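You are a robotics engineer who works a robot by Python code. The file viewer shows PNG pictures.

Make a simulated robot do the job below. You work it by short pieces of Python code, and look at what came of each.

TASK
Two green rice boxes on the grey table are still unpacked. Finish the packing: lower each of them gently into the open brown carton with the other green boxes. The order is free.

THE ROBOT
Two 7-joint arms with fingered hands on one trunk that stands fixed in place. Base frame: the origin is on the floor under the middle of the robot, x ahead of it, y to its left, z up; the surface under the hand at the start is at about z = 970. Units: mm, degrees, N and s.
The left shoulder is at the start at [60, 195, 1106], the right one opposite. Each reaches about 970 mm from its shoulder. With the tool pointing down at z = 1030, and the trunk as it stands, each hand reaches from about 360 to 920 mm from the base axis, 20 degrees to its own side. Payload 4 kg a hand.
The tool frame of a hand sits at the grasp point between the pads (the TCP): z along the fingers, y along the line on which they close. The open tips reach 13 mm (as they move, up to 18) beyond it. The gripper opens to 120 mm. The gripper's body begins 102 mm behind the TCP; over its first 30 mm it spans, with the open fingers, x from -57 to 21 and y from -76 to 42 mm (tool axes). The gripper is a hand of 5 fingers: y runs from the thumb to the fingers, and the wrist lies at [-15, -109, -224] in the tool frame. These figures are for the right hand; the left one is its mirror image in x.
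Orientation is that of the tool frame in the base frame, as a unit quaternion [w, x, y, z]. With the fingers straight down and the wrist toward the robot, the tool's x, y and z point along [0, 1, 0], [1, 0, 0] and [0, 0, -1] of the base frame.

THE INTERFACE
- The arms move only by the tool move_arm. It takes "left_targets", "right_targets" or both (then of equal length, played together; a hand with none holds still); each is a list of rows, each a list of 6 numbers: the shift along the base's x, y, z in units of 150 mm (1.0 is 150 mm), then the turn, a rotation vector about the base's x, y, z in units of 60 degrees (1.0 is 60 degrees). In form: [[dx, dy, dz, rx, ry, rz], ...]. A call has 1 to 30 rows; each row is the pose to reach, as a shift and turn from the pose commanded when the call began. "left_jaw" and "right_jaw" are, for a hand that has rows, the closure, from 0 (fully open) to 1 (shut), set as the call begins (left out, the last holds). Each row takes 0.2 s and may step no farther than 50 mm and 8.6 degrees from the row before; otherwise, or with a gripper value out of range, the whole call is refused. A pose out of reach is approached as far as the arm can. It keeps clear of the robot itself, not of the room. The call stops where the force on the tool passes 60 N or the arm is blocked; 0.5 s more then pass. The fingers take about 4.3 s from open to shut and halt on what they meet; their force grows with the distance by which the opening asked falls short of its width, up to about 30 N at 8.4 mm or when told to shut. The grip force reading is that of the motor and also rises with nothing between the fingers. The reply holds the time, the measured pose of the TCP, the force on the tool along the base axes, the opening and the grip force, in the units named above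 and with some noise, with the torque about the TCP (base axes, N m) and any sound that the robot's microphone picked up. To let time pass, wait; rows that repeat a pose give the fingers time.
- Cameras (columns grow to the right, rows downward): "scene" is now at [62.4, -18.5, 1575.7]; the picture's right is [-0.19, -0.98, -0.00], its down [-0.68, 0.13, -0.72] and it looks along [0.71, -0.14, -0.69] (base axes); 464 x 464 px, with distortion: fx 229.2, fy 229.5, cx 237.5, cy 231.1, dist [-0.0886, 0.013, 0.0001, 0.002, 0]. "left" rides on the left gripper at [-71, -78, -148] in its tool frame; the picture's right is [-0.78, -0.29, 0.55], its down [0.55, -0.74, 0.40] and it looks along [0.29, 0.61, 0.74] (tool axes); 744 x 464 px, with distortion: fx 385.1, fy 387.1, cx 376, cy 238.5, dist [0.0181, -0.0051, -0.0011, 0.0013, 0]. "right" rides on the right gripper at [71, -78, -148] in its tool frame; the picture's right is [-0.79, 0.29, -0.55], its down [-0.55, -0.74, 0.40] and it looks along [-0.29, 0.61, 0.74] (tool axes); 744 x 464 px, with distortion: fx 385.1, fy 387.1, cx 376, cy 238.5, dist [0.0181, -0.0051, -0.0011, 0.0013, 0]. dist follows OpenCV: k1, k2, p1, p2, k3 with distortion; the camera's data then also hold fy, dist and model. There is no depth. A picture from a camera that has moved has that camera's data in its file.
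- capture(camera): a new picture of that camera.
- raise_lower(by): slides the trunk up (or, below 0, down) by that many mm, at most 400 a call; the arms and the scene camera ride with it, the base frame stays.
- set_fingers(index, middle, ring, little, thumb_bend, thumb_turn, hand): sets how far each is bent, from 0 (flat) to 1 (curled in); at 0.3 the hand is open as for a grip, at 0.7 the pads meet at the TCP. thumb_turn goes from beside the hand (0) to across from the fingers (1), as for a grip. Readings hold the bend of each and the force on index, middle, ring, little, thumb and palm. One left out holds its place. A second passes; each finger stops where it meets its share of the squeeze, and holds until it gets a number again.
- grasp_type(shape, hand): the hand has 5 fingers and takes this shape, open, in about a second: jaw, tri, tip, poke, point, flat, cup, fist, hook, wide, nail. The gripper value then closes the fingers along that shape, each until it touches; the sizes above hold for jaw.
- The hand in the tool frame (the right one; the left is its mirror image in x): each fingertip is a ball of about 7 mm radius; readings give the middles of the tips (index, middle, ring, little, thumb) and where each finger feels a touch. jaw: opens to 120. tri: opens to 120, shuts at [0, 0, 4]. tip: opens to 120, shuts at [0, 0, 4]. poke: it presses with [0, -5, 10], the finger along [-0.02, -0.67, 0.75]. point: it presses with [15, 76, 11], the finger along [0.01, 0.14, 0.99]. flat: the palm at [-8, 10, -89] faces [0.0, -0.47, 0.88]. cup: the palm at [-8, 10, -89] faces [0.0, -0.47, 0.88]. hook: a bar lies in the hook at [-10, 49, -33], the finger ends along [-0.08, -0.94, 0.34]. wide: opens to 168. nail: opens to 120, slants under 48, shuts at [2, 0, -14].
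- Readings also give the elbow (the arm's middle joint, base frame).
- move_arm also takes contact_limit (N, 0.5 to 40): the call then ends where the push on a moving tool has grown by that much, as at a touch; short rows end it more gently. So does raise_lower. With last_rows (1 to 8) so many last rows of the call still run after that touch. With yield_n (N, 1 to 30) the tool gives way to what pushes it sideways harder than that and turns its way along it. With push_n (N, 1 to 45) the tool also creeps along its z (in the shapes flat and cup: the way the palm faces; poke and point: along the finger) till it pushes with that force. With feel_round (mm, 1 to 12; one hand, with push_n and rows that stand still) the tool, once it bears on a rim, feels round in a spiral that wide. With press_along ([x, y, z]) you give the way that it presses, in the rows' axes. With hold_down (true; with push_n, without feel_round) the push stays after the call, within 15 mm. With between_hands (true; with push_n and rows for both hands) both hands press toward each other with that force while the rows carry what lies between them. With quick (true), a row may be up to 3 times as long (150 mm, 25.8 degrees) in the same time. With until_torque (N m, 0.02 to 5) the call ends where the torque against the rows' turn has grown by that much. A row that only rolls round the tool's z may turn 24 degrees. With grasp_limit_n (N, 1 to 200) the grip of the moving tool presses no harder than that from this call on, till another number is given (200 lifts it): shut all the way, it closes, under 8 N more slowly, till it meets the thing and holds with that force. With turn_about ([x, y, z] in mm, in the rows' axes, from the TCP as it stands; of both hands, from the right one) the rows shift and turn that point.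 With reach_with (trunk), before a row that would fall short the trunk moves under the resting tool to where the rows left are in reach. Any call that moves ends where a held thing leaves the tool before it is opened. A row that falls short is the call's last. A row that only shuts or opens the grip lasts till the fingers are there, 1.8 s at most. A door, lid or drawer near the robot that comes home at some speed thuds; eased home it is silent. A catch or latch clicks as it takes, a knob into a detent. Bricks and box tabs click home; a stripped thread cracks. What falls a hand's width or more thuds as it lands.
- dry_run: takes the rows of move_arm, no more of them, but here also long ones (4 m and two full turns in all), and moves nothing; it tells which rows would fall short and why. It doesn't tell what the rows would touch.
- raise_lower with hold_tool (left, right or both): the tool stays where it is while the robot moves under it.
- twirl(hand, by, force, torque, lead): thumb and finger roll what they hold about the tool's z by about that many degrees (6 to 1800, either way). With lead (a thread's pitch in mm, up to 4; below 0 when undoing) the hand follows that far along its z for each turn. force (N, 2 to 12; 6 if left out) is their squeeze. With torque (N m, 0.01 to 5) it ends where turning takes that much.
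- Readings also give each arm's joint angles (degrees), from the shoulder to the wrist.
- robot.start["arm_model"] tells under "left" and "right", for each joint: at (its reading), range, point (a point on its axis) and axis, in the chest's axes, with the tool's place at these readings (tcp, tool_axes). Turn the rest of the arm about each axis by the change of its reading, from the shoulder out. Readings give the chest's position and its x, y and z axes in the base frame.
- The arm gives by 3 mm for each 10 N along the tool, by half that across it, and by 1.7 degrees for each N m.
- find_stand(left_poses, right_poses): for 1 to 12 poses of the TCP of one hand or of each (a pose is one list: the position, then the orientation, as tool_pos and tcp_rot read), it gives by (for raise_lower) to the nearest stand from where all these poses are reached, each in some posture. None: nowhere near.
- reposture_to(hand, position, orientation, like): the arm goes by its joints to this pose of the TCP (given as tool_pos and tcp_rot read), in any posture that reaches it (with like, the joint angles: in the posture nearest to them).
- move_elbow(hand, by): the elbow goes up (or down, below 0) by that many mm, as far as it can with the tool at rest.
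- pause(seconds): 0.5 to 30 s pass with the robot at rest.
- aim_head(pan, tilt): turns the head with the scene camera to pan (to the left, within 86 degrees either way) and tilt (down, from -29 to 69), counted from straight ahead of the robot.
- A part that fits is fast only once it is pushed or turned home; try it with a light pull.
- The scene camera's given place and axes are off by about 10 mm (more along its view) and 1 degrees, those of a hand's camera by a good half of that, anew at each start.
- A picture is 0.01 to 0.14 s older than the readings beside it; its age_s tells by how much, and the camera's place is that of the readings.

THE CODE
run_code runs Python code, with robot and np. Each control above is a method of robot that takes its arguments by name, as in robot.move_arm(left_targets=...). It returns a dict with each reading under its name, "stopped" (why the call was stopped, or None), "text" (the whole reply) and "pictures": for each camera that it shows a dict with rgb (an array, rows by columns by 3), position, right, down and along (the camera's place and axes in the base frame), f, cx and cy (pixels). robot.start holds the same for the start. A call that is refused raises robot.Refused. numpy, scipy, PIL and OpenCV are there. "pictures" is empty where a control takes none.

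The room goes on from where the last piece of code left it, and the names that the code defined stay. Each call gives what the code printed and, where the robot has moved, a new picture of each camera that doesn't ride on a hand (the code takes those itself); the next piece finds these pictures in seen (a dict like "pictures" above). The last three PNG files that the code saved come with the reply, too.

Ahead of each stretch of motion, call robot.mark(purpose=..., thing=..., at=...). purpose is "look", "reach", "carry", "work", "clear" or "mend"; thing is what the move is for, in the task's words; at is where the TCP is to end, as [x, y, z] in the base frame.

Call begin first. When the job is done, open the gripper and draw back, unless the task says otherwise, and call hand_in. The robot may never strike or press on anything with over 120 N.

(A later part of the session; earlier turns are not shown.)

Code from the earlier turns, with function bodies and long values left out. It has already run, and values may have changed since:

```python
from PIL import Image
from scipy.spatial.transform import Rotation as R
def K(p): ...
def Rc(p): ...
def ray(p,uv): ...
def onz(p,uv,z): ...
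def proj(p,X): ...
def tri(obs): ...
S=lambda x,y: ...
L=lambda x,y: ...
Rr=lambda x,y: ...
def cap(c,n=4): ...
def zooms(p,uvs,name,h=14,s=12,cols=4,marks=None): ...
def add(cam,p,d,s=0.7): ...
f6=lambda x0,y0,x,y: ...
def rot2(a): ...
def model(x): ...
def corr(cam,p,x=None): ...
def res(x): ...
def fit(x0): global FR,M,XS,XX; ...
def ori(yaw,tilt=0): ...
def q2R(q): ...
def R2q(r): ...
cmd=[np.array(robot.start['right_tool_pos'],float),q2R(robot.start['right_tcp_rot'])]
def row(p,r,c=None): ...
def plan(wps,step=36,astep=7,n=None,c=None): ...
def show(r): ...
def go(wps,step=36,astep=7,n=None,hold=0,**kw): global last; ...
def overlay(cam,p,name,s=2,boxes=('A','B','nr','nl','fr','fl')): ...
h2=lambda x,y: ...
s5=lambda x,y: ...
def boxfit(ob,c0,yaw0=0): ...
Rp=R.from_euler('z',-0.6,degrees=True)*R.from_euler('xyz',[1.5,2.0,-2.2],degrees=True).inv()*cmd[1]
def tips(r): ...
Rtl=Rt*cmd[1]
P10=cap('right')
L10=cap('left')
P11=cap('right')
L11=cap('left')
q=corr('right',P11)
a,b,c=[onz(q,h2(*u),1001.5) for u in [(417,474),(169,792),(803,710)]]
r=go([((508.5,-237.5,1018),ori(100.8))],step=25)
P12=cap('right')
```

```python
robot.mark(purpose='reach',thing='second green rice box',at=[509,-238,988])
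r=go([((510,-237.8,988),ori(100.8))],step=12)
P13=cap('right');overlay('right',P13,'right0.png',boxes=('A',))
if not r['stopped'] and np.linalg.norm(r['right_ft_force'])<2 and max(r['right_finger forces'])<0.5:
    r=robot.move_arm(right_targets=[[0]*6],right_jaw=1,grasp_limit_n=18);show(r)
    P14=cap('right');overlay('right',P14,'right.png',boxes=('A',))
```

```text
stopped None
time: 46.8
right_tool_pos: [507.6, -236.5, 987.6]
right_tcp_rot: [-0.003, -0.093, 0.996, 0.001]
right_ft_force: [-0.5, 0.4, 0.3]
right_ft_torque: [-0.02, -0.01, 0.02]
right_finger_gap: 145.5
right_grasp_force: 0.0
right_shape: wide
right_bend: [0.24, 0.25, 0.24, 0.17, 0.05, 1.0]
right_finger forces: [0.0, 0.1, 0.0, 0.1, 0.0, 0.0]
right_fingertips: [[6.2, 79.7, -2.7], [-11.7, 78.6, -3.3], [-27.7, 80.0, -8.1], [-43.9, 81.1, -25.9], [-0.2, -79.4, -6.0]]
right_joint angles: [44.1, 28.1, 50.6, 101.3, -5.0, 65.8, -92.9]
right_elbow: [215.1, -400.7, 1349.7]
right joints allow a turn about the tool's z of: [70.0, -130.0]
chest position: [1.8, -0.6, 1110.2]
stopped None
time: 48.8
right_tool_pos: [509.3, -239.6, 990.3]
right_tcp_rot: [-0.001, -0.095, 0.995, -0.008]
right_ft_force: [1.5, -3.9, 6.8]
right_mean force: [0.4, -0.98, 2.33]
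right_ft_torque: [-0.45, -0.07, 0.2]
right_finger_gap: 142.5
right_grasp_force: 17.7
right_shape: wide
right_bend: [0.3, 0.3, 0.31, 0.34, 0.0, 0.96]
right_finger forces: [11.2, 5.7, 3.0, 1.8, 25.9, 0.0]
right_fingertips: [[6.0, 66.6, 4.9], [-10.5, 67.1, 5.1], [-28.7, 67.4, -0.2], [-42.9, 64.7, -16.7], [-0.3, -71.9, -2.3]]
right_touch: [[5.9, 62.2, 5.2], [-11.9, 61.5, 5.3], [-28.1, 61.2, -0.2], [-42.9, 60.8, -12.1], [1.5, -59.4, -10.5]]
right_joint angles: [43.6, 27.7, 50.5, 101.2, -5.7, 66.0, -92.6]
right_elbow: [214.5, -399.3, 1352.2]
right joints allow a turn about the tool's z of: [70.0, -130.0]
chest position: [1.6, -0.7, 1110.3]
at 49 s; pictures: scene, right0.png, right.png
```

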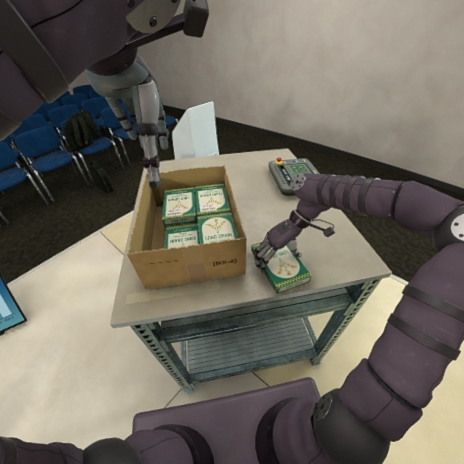

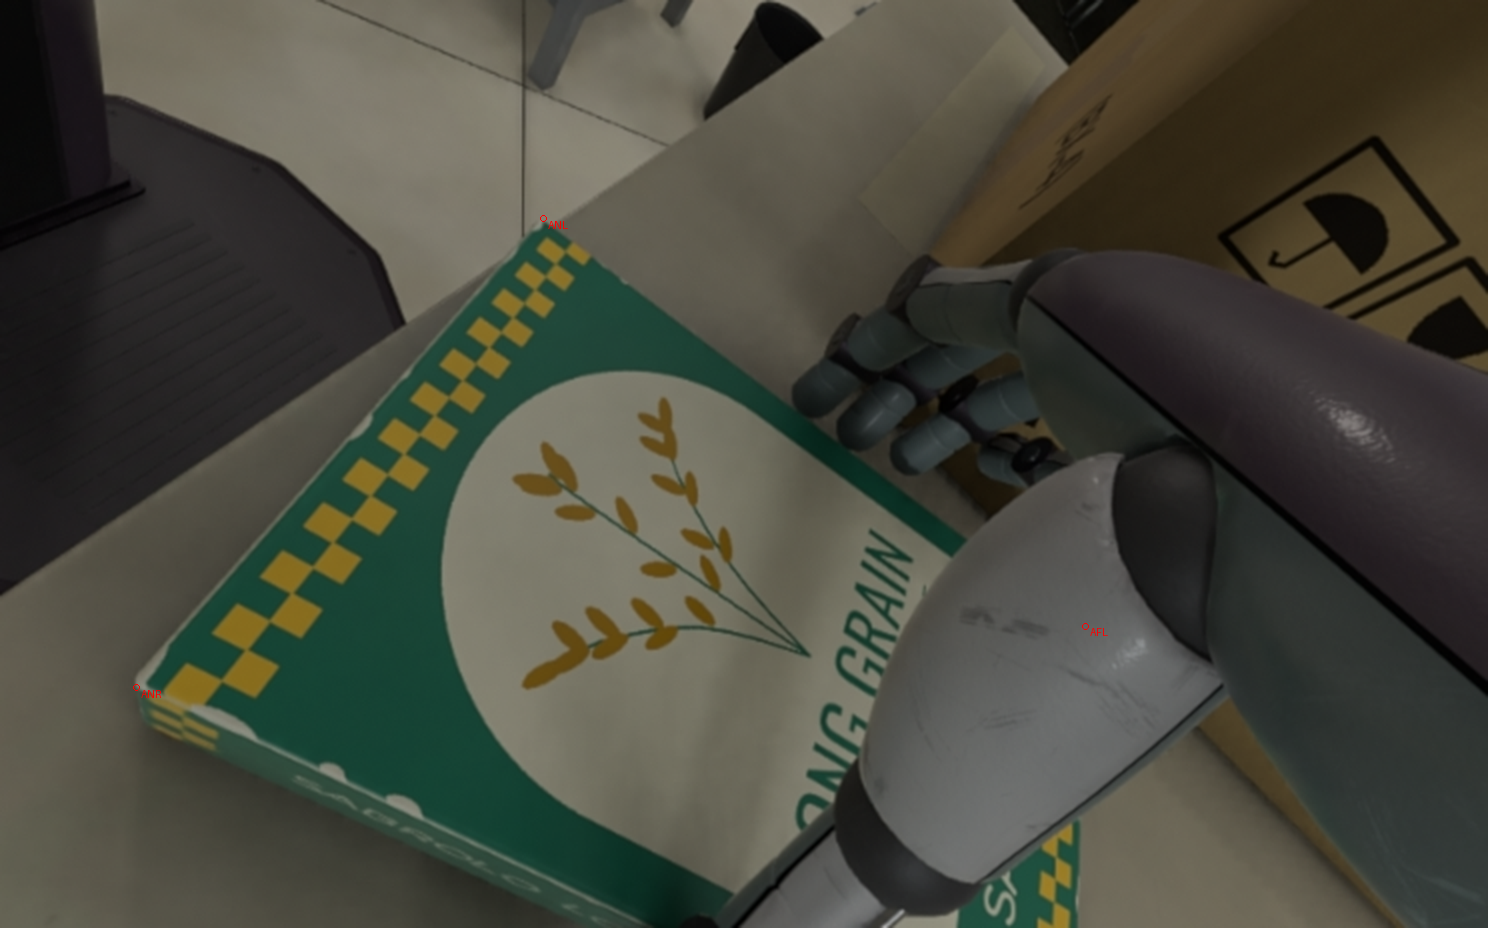

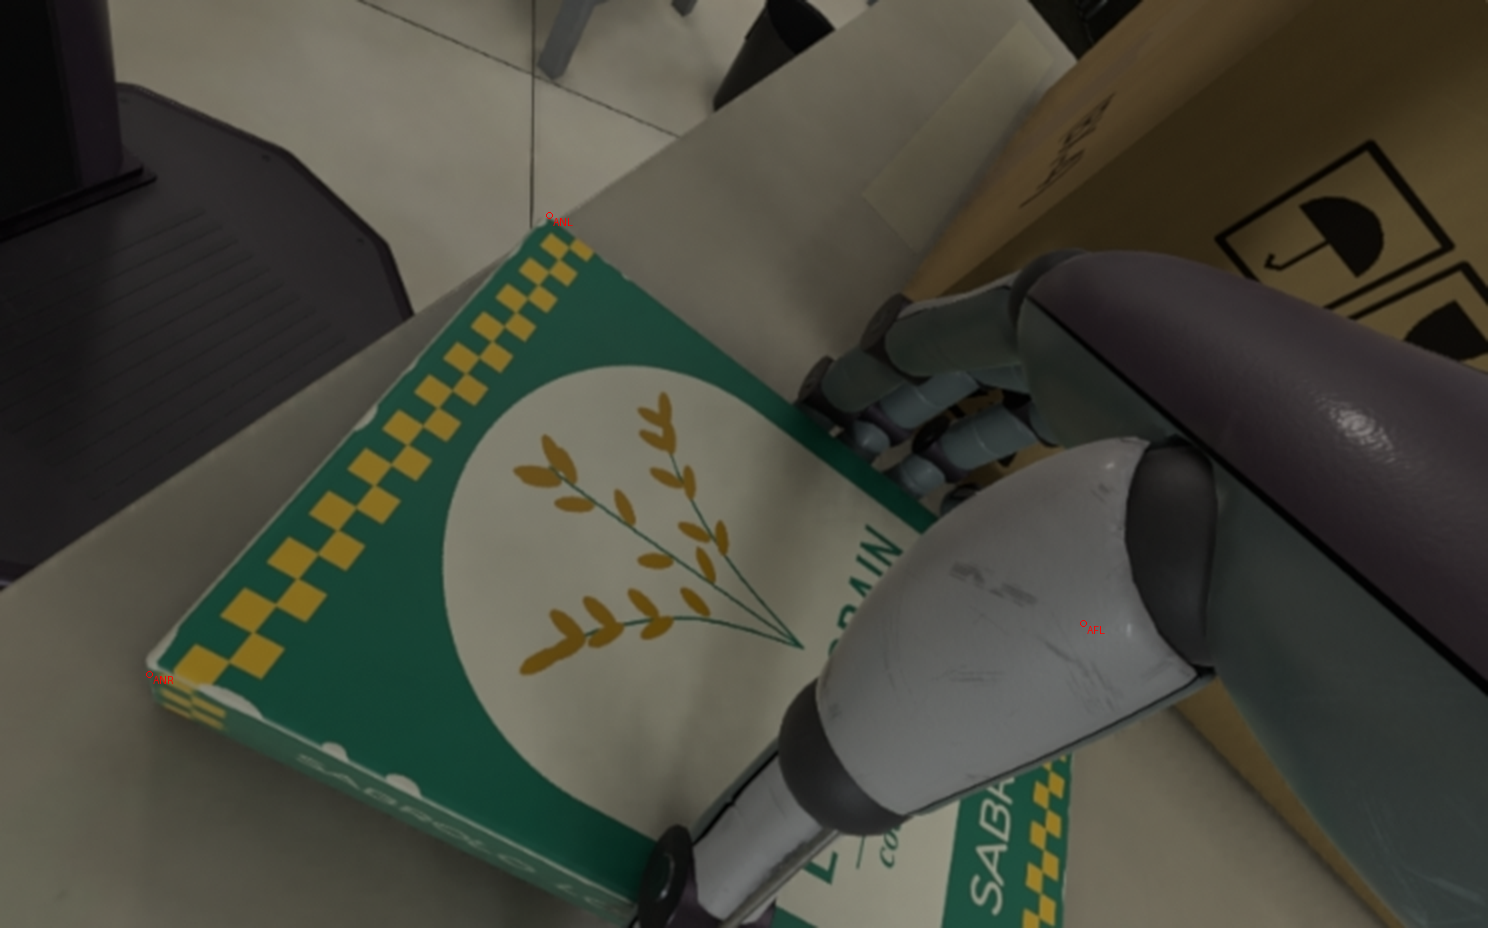

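```python
robot.mark(purpose='carry',thing='second green rice box',at=[610,98,1058])
r=go([((510,-238.5,1008),ori(100.8))],step=6)
P15=cap('right');overlay('right',P15,'right.png',boxes=())
```

```text
stopped None
time: 50.6
right_tool_pos: [508.3, -235.3, 1011.7]
right_tcp_rot: [-0.001, -0.092, 0.996, -0.008]
right_ft_force: [-1.7, 4.2, 9.4]
right_ft_torque: [-0.61, -0.17, 0.0]
right_finger_gap: 106.0
right_grasp_force: 17.3
right_shape: wide
right_bend: [0.35, 0.35, 0.34, 0.35, 0.35, 0.98]
right_finger forces: [8.6, 3.7, 0.1, 0.1, 12.1, 0.0]
right_fingertips: [[5.9, 58.5, 5.7], [-11.0, 59.4, 5.2], [-26.5, 62.3, 0.8], [-43.2, 63.0, -15.1], [-1.7, -55.7, 5.6]]
right_touch: [[6.1, 54.8, 6.5], [-10.1, 54.1, 5.7], -, -, [-1.0, -55.1, 10.5]]
right_joint angles: [43.5, 25.9, 51.4, 100.2, -4.2, 68.0, -91.8]
right_elbow: [207.3, -393.5, 1360.1]
right joints allow a turn about the tool's z of: [70.0, -130.0]
chest position: [1.3, 0.4, 1110.5]
at 51 s; pictures: scene, right.png
```

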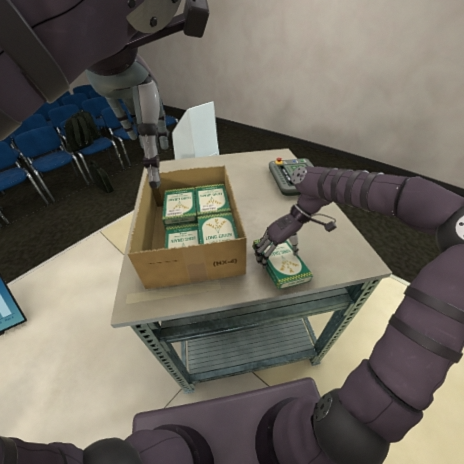

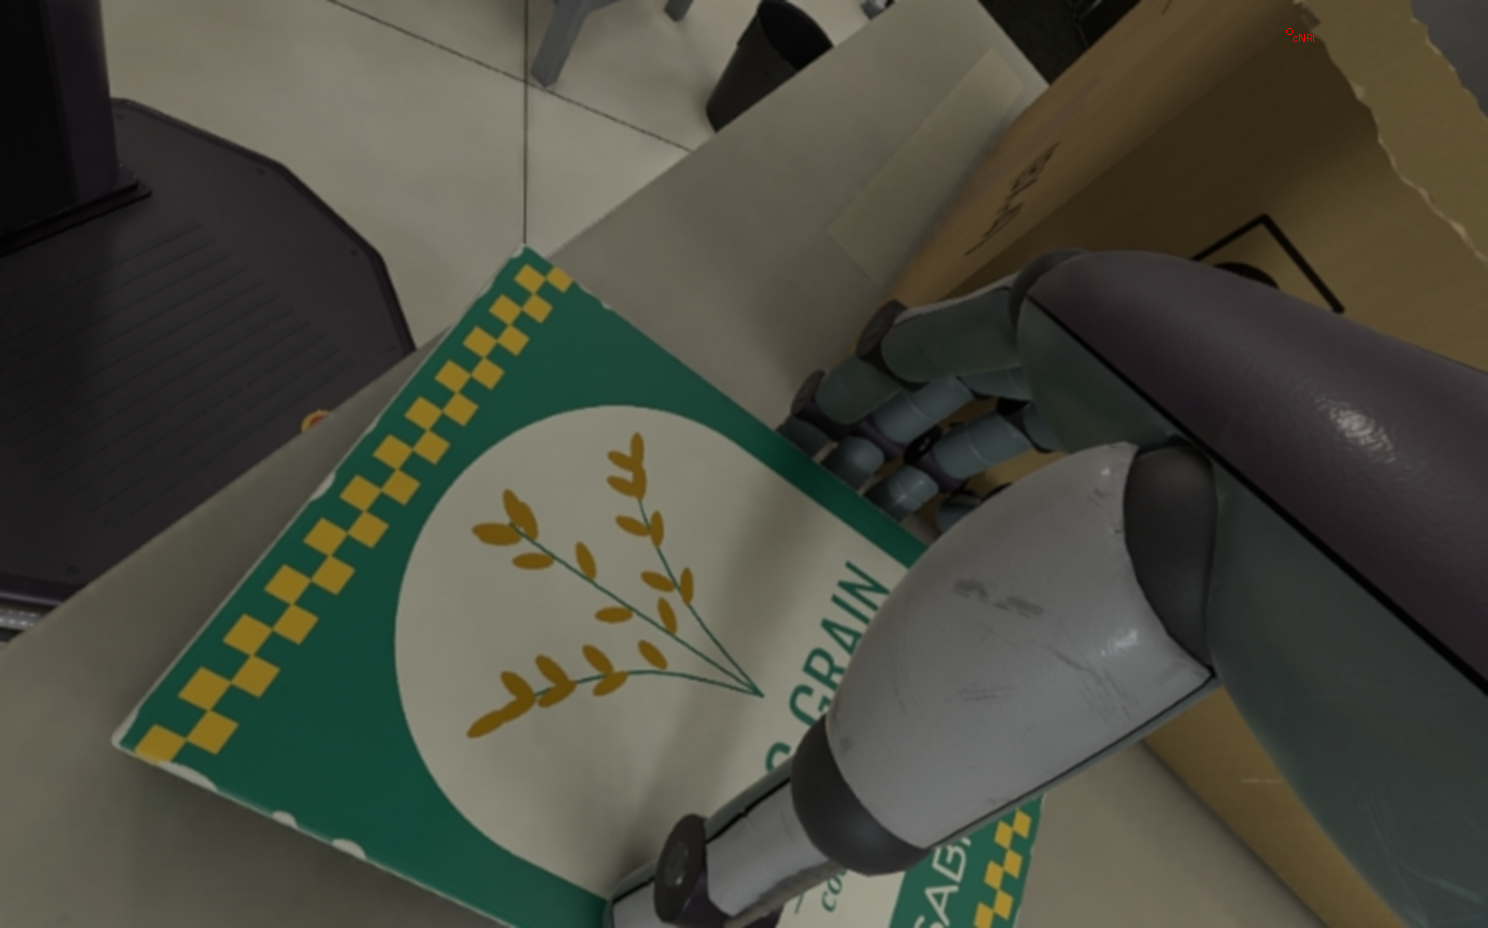

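```python
q=corr('right',P15);b=onz(q,h2(109,741),1001.3)
for z in [1001,1005,1008,1011,1014]:
    a=onz(q,h2(523,241),z);print(z,a,b,np.linalg.norm(a-b))
print(tips(r))
L15=cap('left');overlay('left',L15,'left.png',boxes=('A',))
S15=cap('scene');overlay('scene',S15,'scene.png',s=10,boxes=('A',))
Image.open('scene.png').crop((2300,2000,3400,3050)).save('scene.png')
```

```text
1001 [ 402.3 -183.2 1001. ] [ 430.2 -318.8 1001.3] 138.44087660308054
1005 [ 403.5 -186.7 1005. ] [ 430.2 -318.8 1001.3] 134.77129021716937
1008 [ 404.5 -189.4 1008. ] [ 430.2 -318.8 1001.3] 132.10189254666722
1011 [ 405.4 -192.  1011. ] [ 430.2 -318.8 1001.3] 129.50834613758514
1014 [ 406.4 -194.7 1014. ] [ 430.2 -318.8 1001.3] 126.99529826511107
[[ 491.8 -179.  1005.1]
 [ 508.2 -175.  1005.5]
 [ 522.9 -169.2 1009.8]
 [ 539.2 -165.2 1025.7]
 [ 520.2 -289.8 1007. ]]
at 51 s; pictures: left.png, scene.png
```

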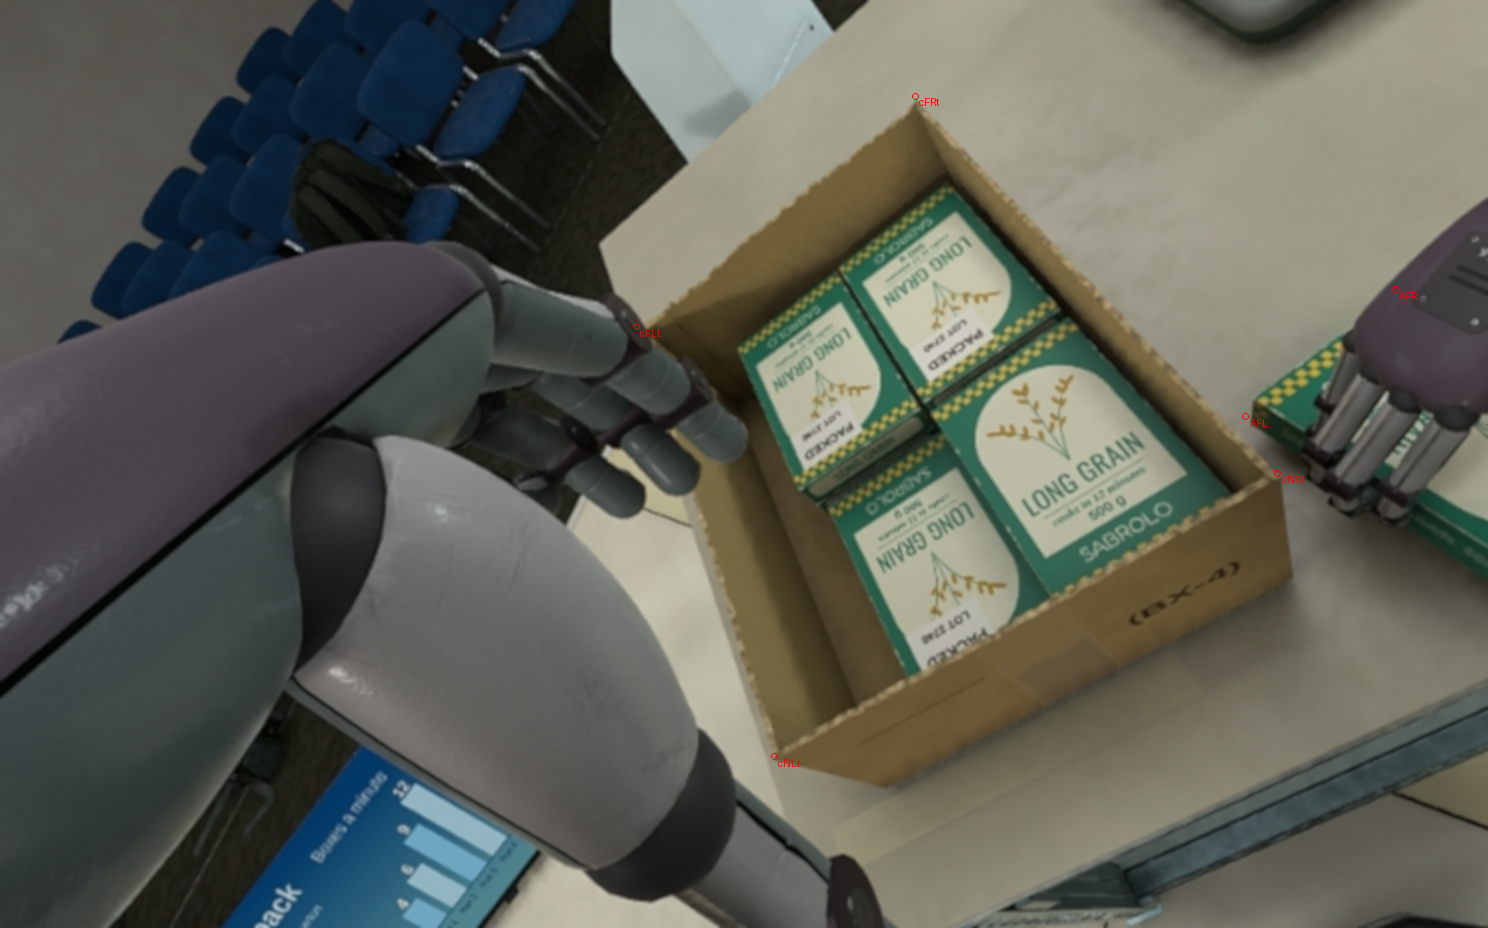

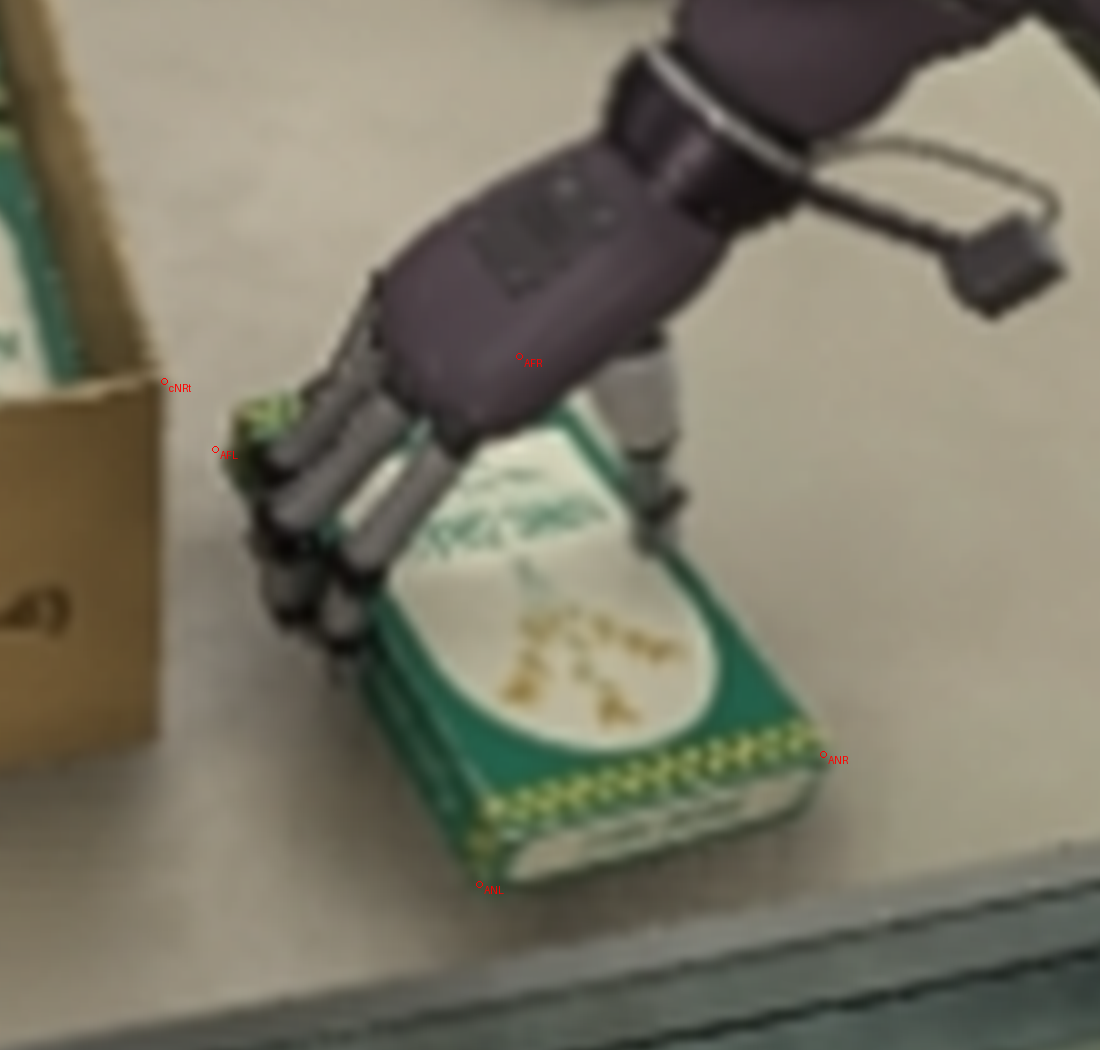

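```python
robot.mark(purpose='mend',thing='second green rice box',at=[511,-245,988])
ax=np.array([np.cos(np.radians(10.8)),np.sin(np.radians(10.8)),0]);ay=np.array([-ax[1],ax[0],0])
piv=np.array([522,-296,972.])
w=[]
for a in (4.7,9.4):
    Ra=R.from_rotvec(-np.radians(a)*ax);w.append((piv+Ra.apply(cmd[0]-piv),Ra*cmd[1]))
r=go(w,step=5,astep=2);print(tips(r))
P16=cap('right');overlay('right',P16,'right.png',boxes=('A',))
```

```text
stopped None
time: 52.5
right_tool_pos: [507.2, -229.0, 1002.9]
right_tcp_rot: [0.008, -0.096, 0.991, -0.09]
right_ft_force: [-1.0, 4.8, 9.1]
right_ft_torque: [-0.81, -0.14, -0.02]
right_finger_gap: 101.1
right_grasp_force: 18.0
right_shape: wide
right_bend: [0.37, 0.37, 0.38, 0.35, 0.36, 0.99]
right_finger forces: [7.8, 4.0, 0.5, 0.1, 14.3, 0.0]
right_fingertips: [[6.3, 56.0, 4.7], [-10.9, 55.8, 4.8], [-28.2, 55.7, 0.6], [-43.2, 63.0, -15.1], [-0.8, -53.7, 6.0]]
right_touch: [[7.5, 51.6, 5.9], [-11.1, 51.1, 5.9], [-28.0, 50.1, 0.4], -, [-0.7, -53.2, 11.2]]
right_joint angles: [37.7, 23.7, 48.7, 105.4, -12.0, 63.0, -85.0]
right_elbow: [209.7, -374.8, 1372.5]
right joints allow a turn about the tool's z of: [60.0, -130.0]
chest position: [1.3, 0.6, 1110.4]
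[[ 490.6 -177.   988.2]
 [ 507.5 -173.9  988.1]
 [ 524.4 -169.9  992.2]
 [ 537.2 -157.2 1006.4]
 [ 518.3 -281.7 1006.7]]
at 53 s; pictures: scene, right.png
```

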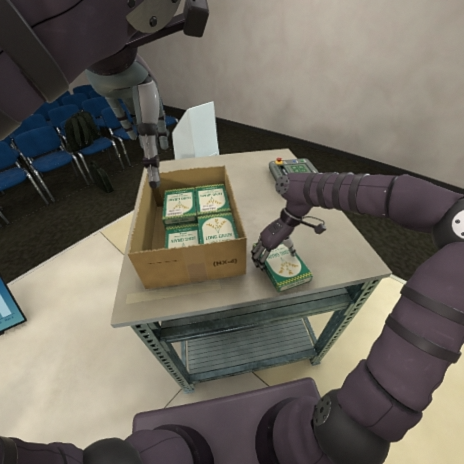

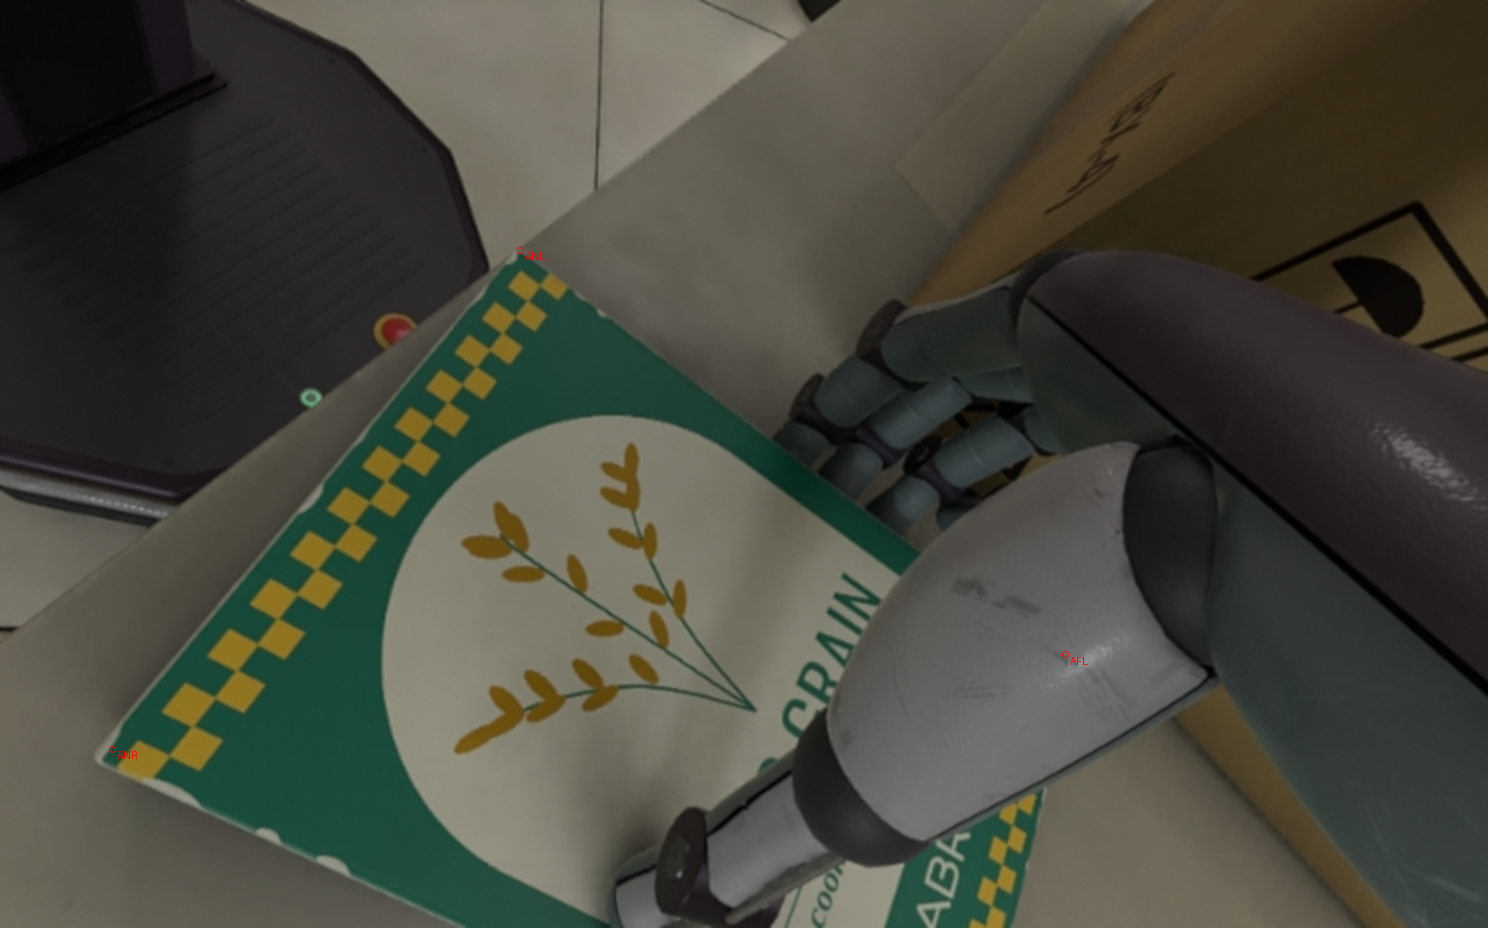

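```python
c0=cmd[0].copy();Rk=cmd[1]
ps=[c0+[0,1,3],c0+[0,1,5],c0+[0,0,5],c0+[0.4,-2,5],c0+[0.9,-5,5],c0+[1.5,-8,5],c0+[2,-11,5],c0+[2.3,-13,4]]
r=robot.move_arm(right_targets=[row(p,Rk) for p in ps],right_jaw=0.14);show(r);cmd[0]=ps[-1];print(tips(r))
P17=cap('right');overlay('right',P17,'right.png',boxes=('A',))
```

```text
stopped None
time: 54.5
right_tool_pos: [511.3, -245.9, 1001.9]
right_tcp_rot: [0.005, -0.094, 0.992, -0.079]
right_ft_force: [-1.2, -0.5, -0.5]
right_ft_torque: [-0.02, -0.01, 0.04]
right_finger_gap: 145.6
right_grasp_force: 0.0
right_shape: wide
right_bend: [0.24, 0.25, 0.24, 0.17, 0.05, 1.0]
right_finger forces: [0.0, 0.0, 0.0, 0.1, 0.0, 0.1]
right_fingertips: [[6.1, 78.9, -3.1], [-10.8, 78.8, -2.9], [-27.6, 80.5, -7.7], [-44.4, 81.2, -25.3], [-0.2, -79.9, -5.1]]
right_joint angles: [39.5, 24.1, 48.6, 103.7, -11.0, 64.7, -87.6]
right_elbow: [207.5, -379.9, 1368.3]
right joints allow a turn about the tool's z of: [60.0, -130.0]
chest position: [0.9, -0.1, 1108.9]
[[ 490.6 -170.   992.5]
 [ 507.2 -167.   992.3]
 [ 523.3 -161.5  996.7]
 [ 539.2 -154.9 1013.8]
 [ 526.2 -322.6 1019.5]]
at 55 s; pictures: scene, right.png
```

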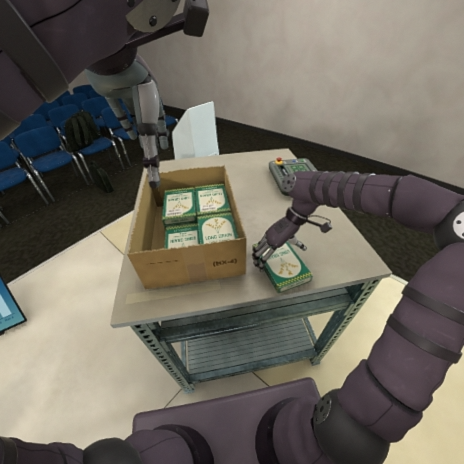

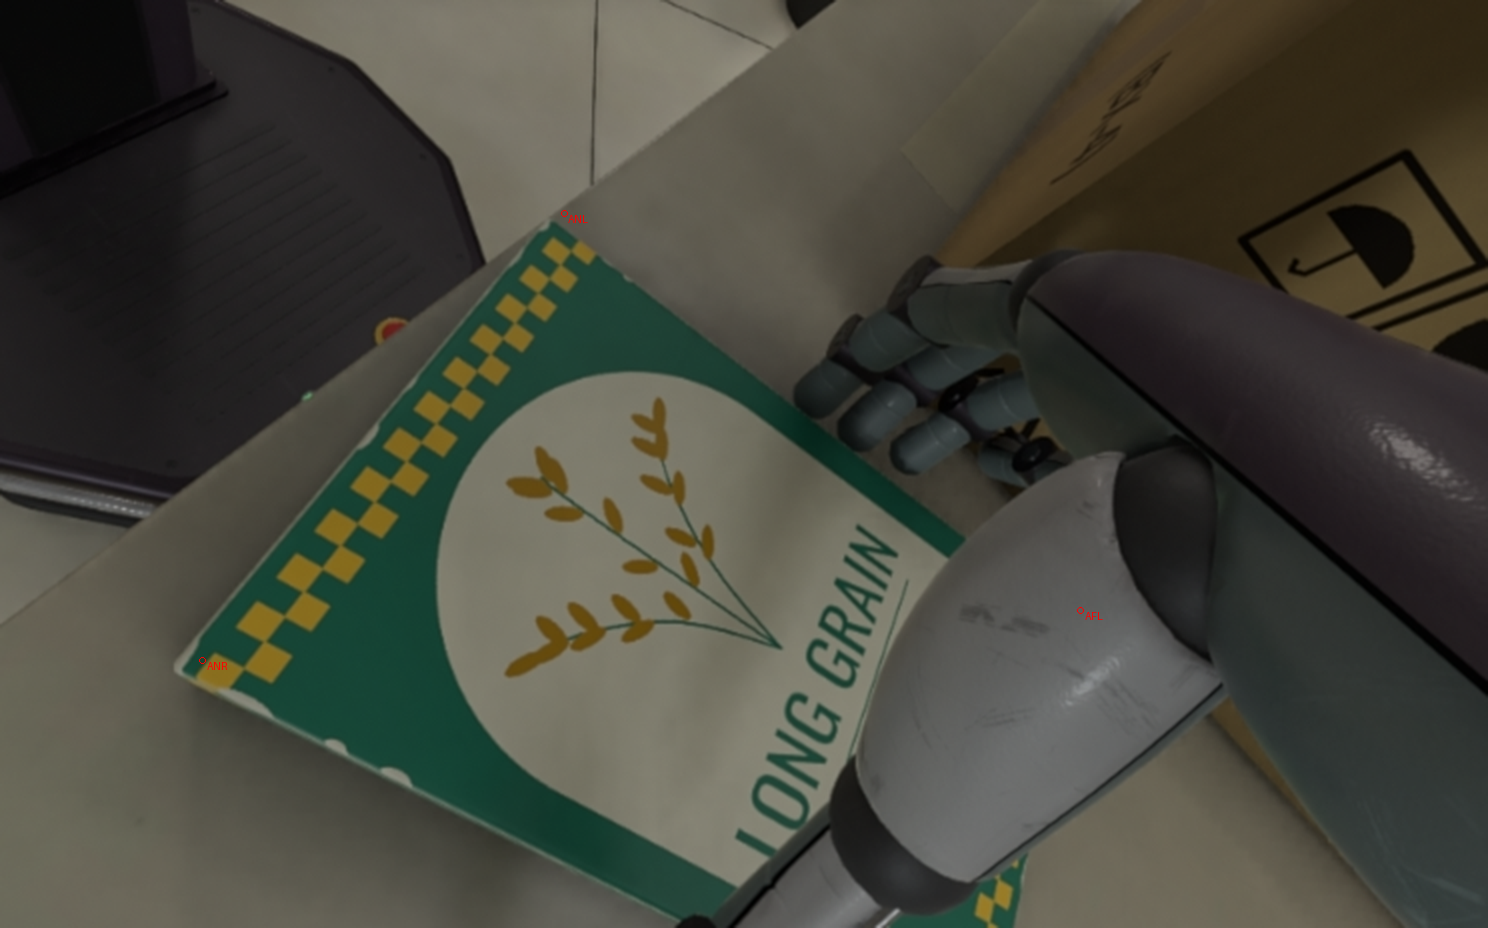

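```python
q=corr('right',P17);a=onz(q,h2(552,218),1001.3);b=onz(q,h2(172,668),1001.3);c=onz(q,h2(680,922),1001.3)
print(a,b,np.linalg.norm(a-b),np.degrees(np.arctan2(*(a-b)[1::-1])),np.degrees(np.arctan2(*(c-b)[1::-1])))
cen=(a+b)/2+95*ax;tg=cen-2*ax-8*ay;tg[2]=988;print(cen,tg)
Rg=R.from_rotvec(np.radians(2)*ax)*ori(100.8)
robot.mark(purpose='mend',thing='second green rice box',at=tg.tolist())
r=go([(tg,Rg)],step=6,astep=3.5)
if not r['stopped'] and np.linalg.norm(r['right_ft_force'])<2 and max(r['right_finger forces'])<0.5:
    r=robot.set_fingers(index=0.6,middle=0.6,ring=0.6,little=0.22,thumb_bend=0.6,hand='right');show(r);print(tips(r))
P18=cap('right');overlay('right',P18,'right.png',boxes=('A',))
```

```text
[ 406.7 -198.8 1001.3] [ 427.7 -317.3 1001.3] 120.3294934606027 100.0401094752405 10.33072082830848
[ 510.5 -240.3 1001.3] [ 510.  -248.5  988. ]
stopped None
time: 55.7
right_tool_pos: [508.1, -248.8, 988.1]
right_tcp_rot: [-0.004, -0.092, 0.996, 0.02]
right_ft_force: [-0.4, -0.3, 0.8]
right_ft_torque: [0.02, -0.01, 0.03]
right_finger_gap: 145.6
right_grasp_force: 0.0
right_shape: wide
right_bend: [0.24, 0.25, 0.24, 0.17, 0.05, 1.0]
right_finger forces: [0.1, 0.0, 0.0, 0.0, 0.1, 0.0]
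right_fingertips: [[6.1, 78.9, -3.1], [-10.8, 78.8, -2.9], [-27.6, 80.5, -7.7], [-44.4, 81.2, -25.3], [-0.2, -79.9, -5.1]]
right_joint angles: [45.6, 28.7, 50.3, 99.5, -3.2, 67.7, -95.7]
right_elbow: [216.5, -406.6, 1344.9]
right joints allow a turn about the tool's z of: [70.0, -130.0]
chest position: [1.0, -0.5, 1108.9]
stopped None
time: 57.0
right_tool_pos: [508.8, -248.9, 988.6]
right_tcp_rot: [-0.004, -0.094, 0.995, 0.019]
right_ft_force: [1.4, -1.7, 2.4]
right_mean force: [-0.07, 0.33, 0.95]
right_ft_torque: [-0.02, 0.01, 0.19]
right_finger_gap: 117.8
right_grasp_force: 24.1
right_shape: fingers
right_bend: [0.29, 0.29, 0.3, 0.22, 0.37, 0.99]
right_finger forces: [8.9, 6.8, 7.8, 0.0, 25.0, 0.1]
right_fingertips: [[8.1, 69.3, 1.3], [-12.2, 68.8, 1.6], [-30.2, 67.7, -3.0], [-46.3, 76.9, -22.9], [-6.0, -63.6, 1.8]]
right_touch: [[8.0, 65.8, 0.8], [-11.8, 64.0, 1.4], [-30.2, 63.6, -3.0], -, [-3.6, -56.4, -15.9]]
right_joint angles: [45.6, 28.9, 50.4, 99.2, -3.2, 68.1, -95.8]
right_elbow: [213.7, -406.0, 1343.0]
chest position: [1.0, -0.3, 1109.0]
[[ 487.9 -182.3  990. ]
 [ 507.9 -179.   989.6]
 [ 525.8 -176.9  994.1]
 [ 540.2 -165.6 1014.2]
 [ 526.6 -310.1  984.3]]
at 57 s; pictures: scene, right.png
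```

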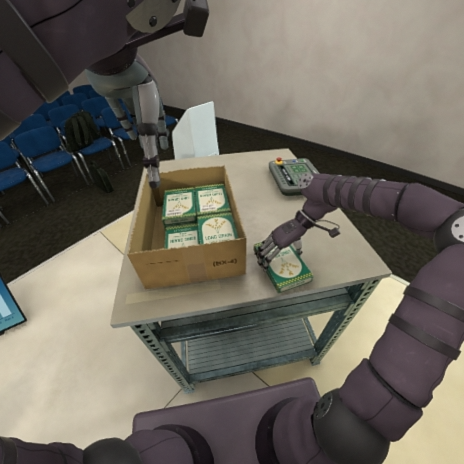

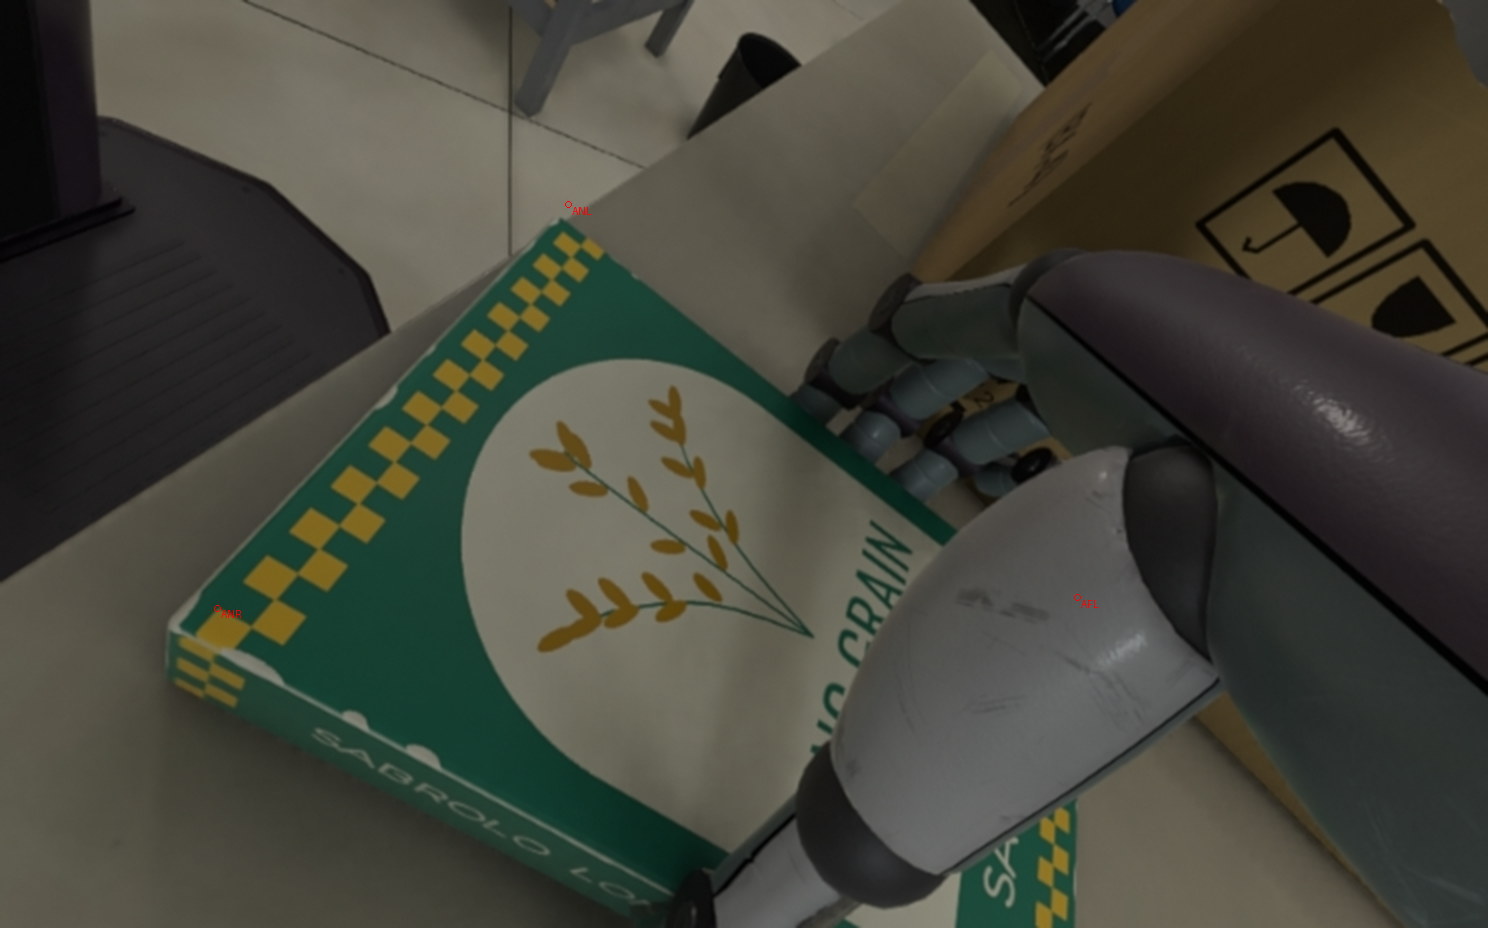

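```python
robot.mark(purpose='carry',thing='second green rice box',at=[610,93,1057])
r=go([(tg+[0,0,24],Rg)],step=7)
P19=cap('right');overlay('right',P19,'right.png',boxes=())
Rc2=R.from_euler('z',-10.4,degrees=True)*Rg
wps=[((515,-245,1150),R.from_euler('z',-1,degrees=True)*Rg),((545,-170,1192),R.from_euler('z',-4,degrees=True)*Rg),((608,93,1178),Rc2)]
rows=plan(wps,step=28);print(len(rows));print((rows[:,:3]*150+cmd[0]).round())
print(robot.dry_run(right_targets=rows.tolist()+[row((609,93,1055),Rc2)])['text'])
```

```text
stopped None
time: 58.5
right_tool_pos: [507.4, -247.9, 1010.3]
right_tcp_rot: [-0.003, -0.091, 0.996, 0.019]
right_ft_force: [0.5, 0.9, -5.5]
right_ft_torque: [-0.03, 0.02, -0.03]
right_finger_gap: 117.9
right_grasp_force: 24.9
right_shape: fingers
right_bend: [0.29, 0.29, 0.3, 0.22, 0.36, 0.98]
right_finger forces: [9.8, 7.6, 7.5, 0.0, 24.5, 0.1]
right_fingertips: [[7.1, 69.6, 1.2], [-12.7, 68.7, 0.5], [-30.2, 67.7, -3.0], [-46.3, 76.9, -22.9], [-4.0, -62.6, 2.8]]
right_touch: [[8.4, 65.2, 1.3], [-11.1, 65.3, 1.1], [-30.7, 63.7, -3.2], -, [-2.6, -55.4, -12.7]]
right_joint angles: [45.5, 26.9, 51.2, 98.1, -1.9, 70.3, -94.9]
right_elbow: [206.2, -400.7, 1353.9]
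right joints allow a turn about the tool's z of: [70.0, -120.0]
chest position: [1.1, -0.4, 1108.9]
23
[[ 510. -249. 1020.]
 [ 510. -248. 1036.]
 [ 510. -248. 1059.]
 [ 511. -248. 1086.]
 [ 512. -247. 1111.]
 [ 513. -246. 1132.]
 [ 515. -245. 1150.]
 [ 520. -235. 1165.]
 [ 529. -213. 1180.]
 [ 539. -186. 1190.]
 [ 547. -163. 1192.]
 [ 554. -140. 1192.]
 [ 561. -118. 1192.]
 [ 568.  -95. 1192.]
 [ 574.  -71. 1191.]
 [ 580.  -47. 1190.]
 [ 586.  -23. 1189.]
 [ 591.    2. 1188.]
 [ 597.   27. 1186.]
 [ 602.   53. 1183.]
 [ 605.   73. 1181.]
 [ 607.   86. 1179.]
 [ 608.   93. 1178.]]
every row is in reach
right fingertips at the last pose, as now bent (base frame): [[600.0, 163.0, 1056.0], [619.0, 162.0, 1056.0], [637.0, 161.0, 1060.0], [653.0, 170.0, 1080.0], [612.0, 30.0, 1050.0]]
at 59 s; pictures: scene, right.png
```

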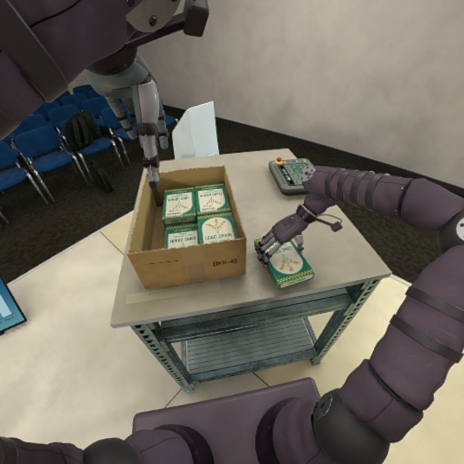

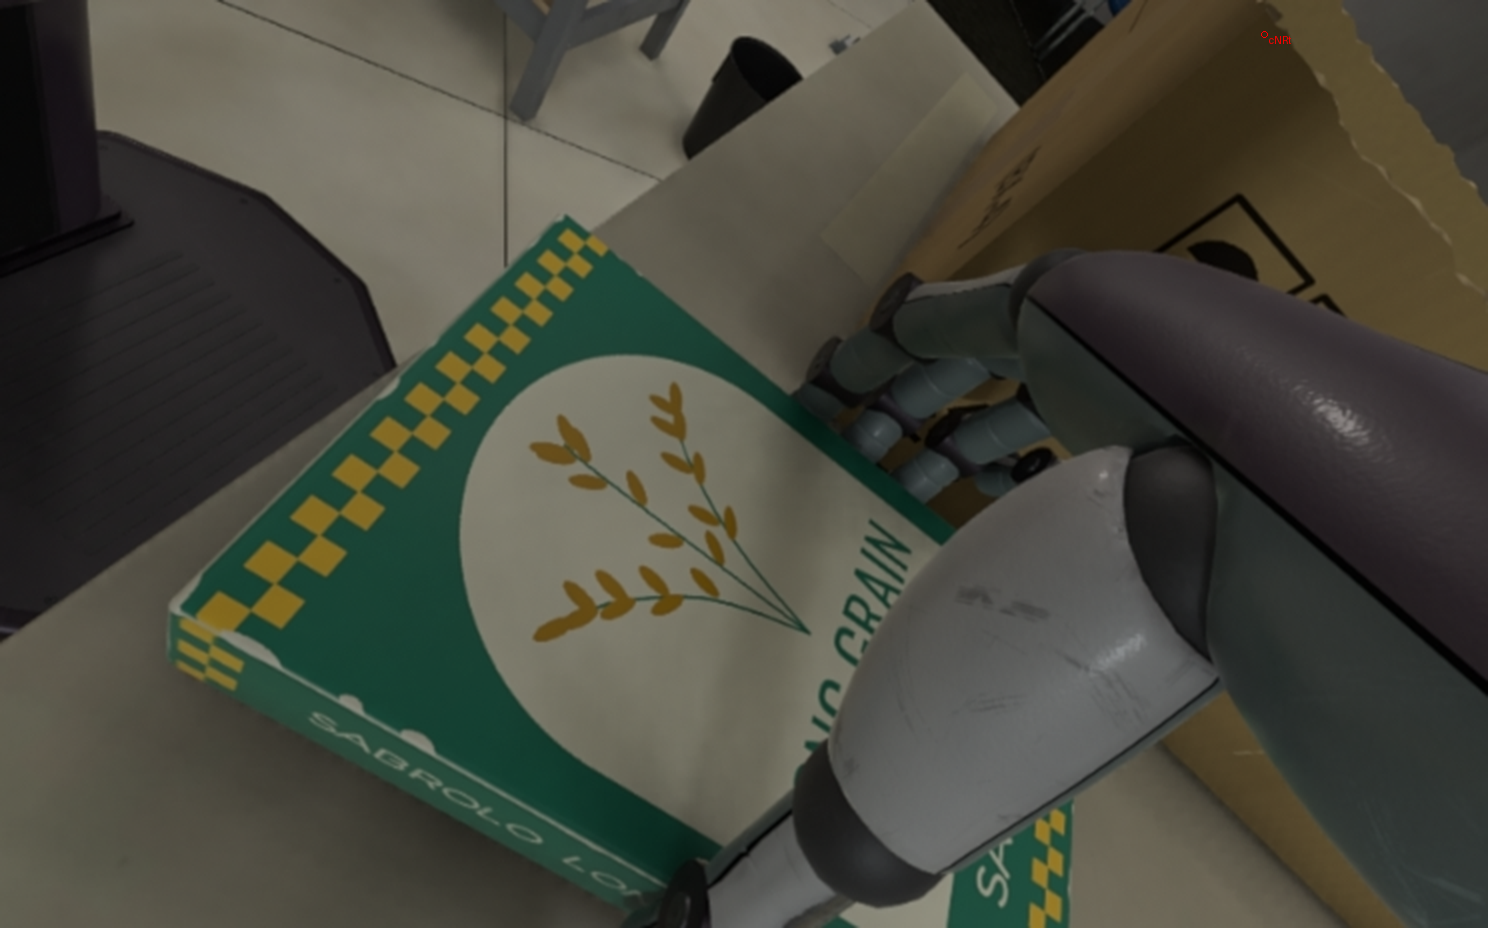

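```python
r=go(wps,step=28)
P20=cap('right');overlay('right',P20,'right.png',boxes=('nl','fr','fl'))
L20=cap('left');overlay('left',L20,'left.png',boxes=('nl','fr','fl'))
S20=cap('scene');overlay('scene',S20,'scene.png',s=5,boxes=('nl','fr','fl'))
Image.open('scene.png').crop((500,600,2000,1700)).save('scene.png')
```

```text
stopped None
time: 64.2
right_tool_pos: [607.1, 94.0, 1177.6]
right_tcp_rot: [-0.003, -0.003, 1.0, 0.017]
right_ft_force: [-0.2, 0.3, -5.0]
right_ft_torque: [0.01, 0.02, 0.03]
right_finger_gap: 117.8
right_grasp_force: 24.9
right_shape: fingers
right_bend: [0.29, 0.29, 0.3, 0.22, 0.36, 0.98]
right_finger forces: [9.8, 7.6, 7.5, 0.1, 24.6, 0.1]
right_fingertips: [[7.1, 69.6, 1.2], [-12.7, 68.7, 0.5], [-30.2, 67.7, -3.0], [-46.3, 76.9, -22.9], [-2.5, -61.6, 2.7]]
right_touch: [[8.3, 66.0, 1.9], [-11.9, 64.7, 1.6], [-30.3, 64.0, -3.0], -, [-1.2, -55.6, -14.0]]
right_joint angles: [-5.4, 45.1, 48.8, 63.4, -18.7, 70.8, -45.3]
right_elbow: [323.7, -225.6, 1342.6]
right joints allow a turn about the tool's z of: [20.0, -30.0]
chest position: [2.7, 0.5, 1109.9]
at 64 s; pictures: scene, right.png, left.png, scene.png
```

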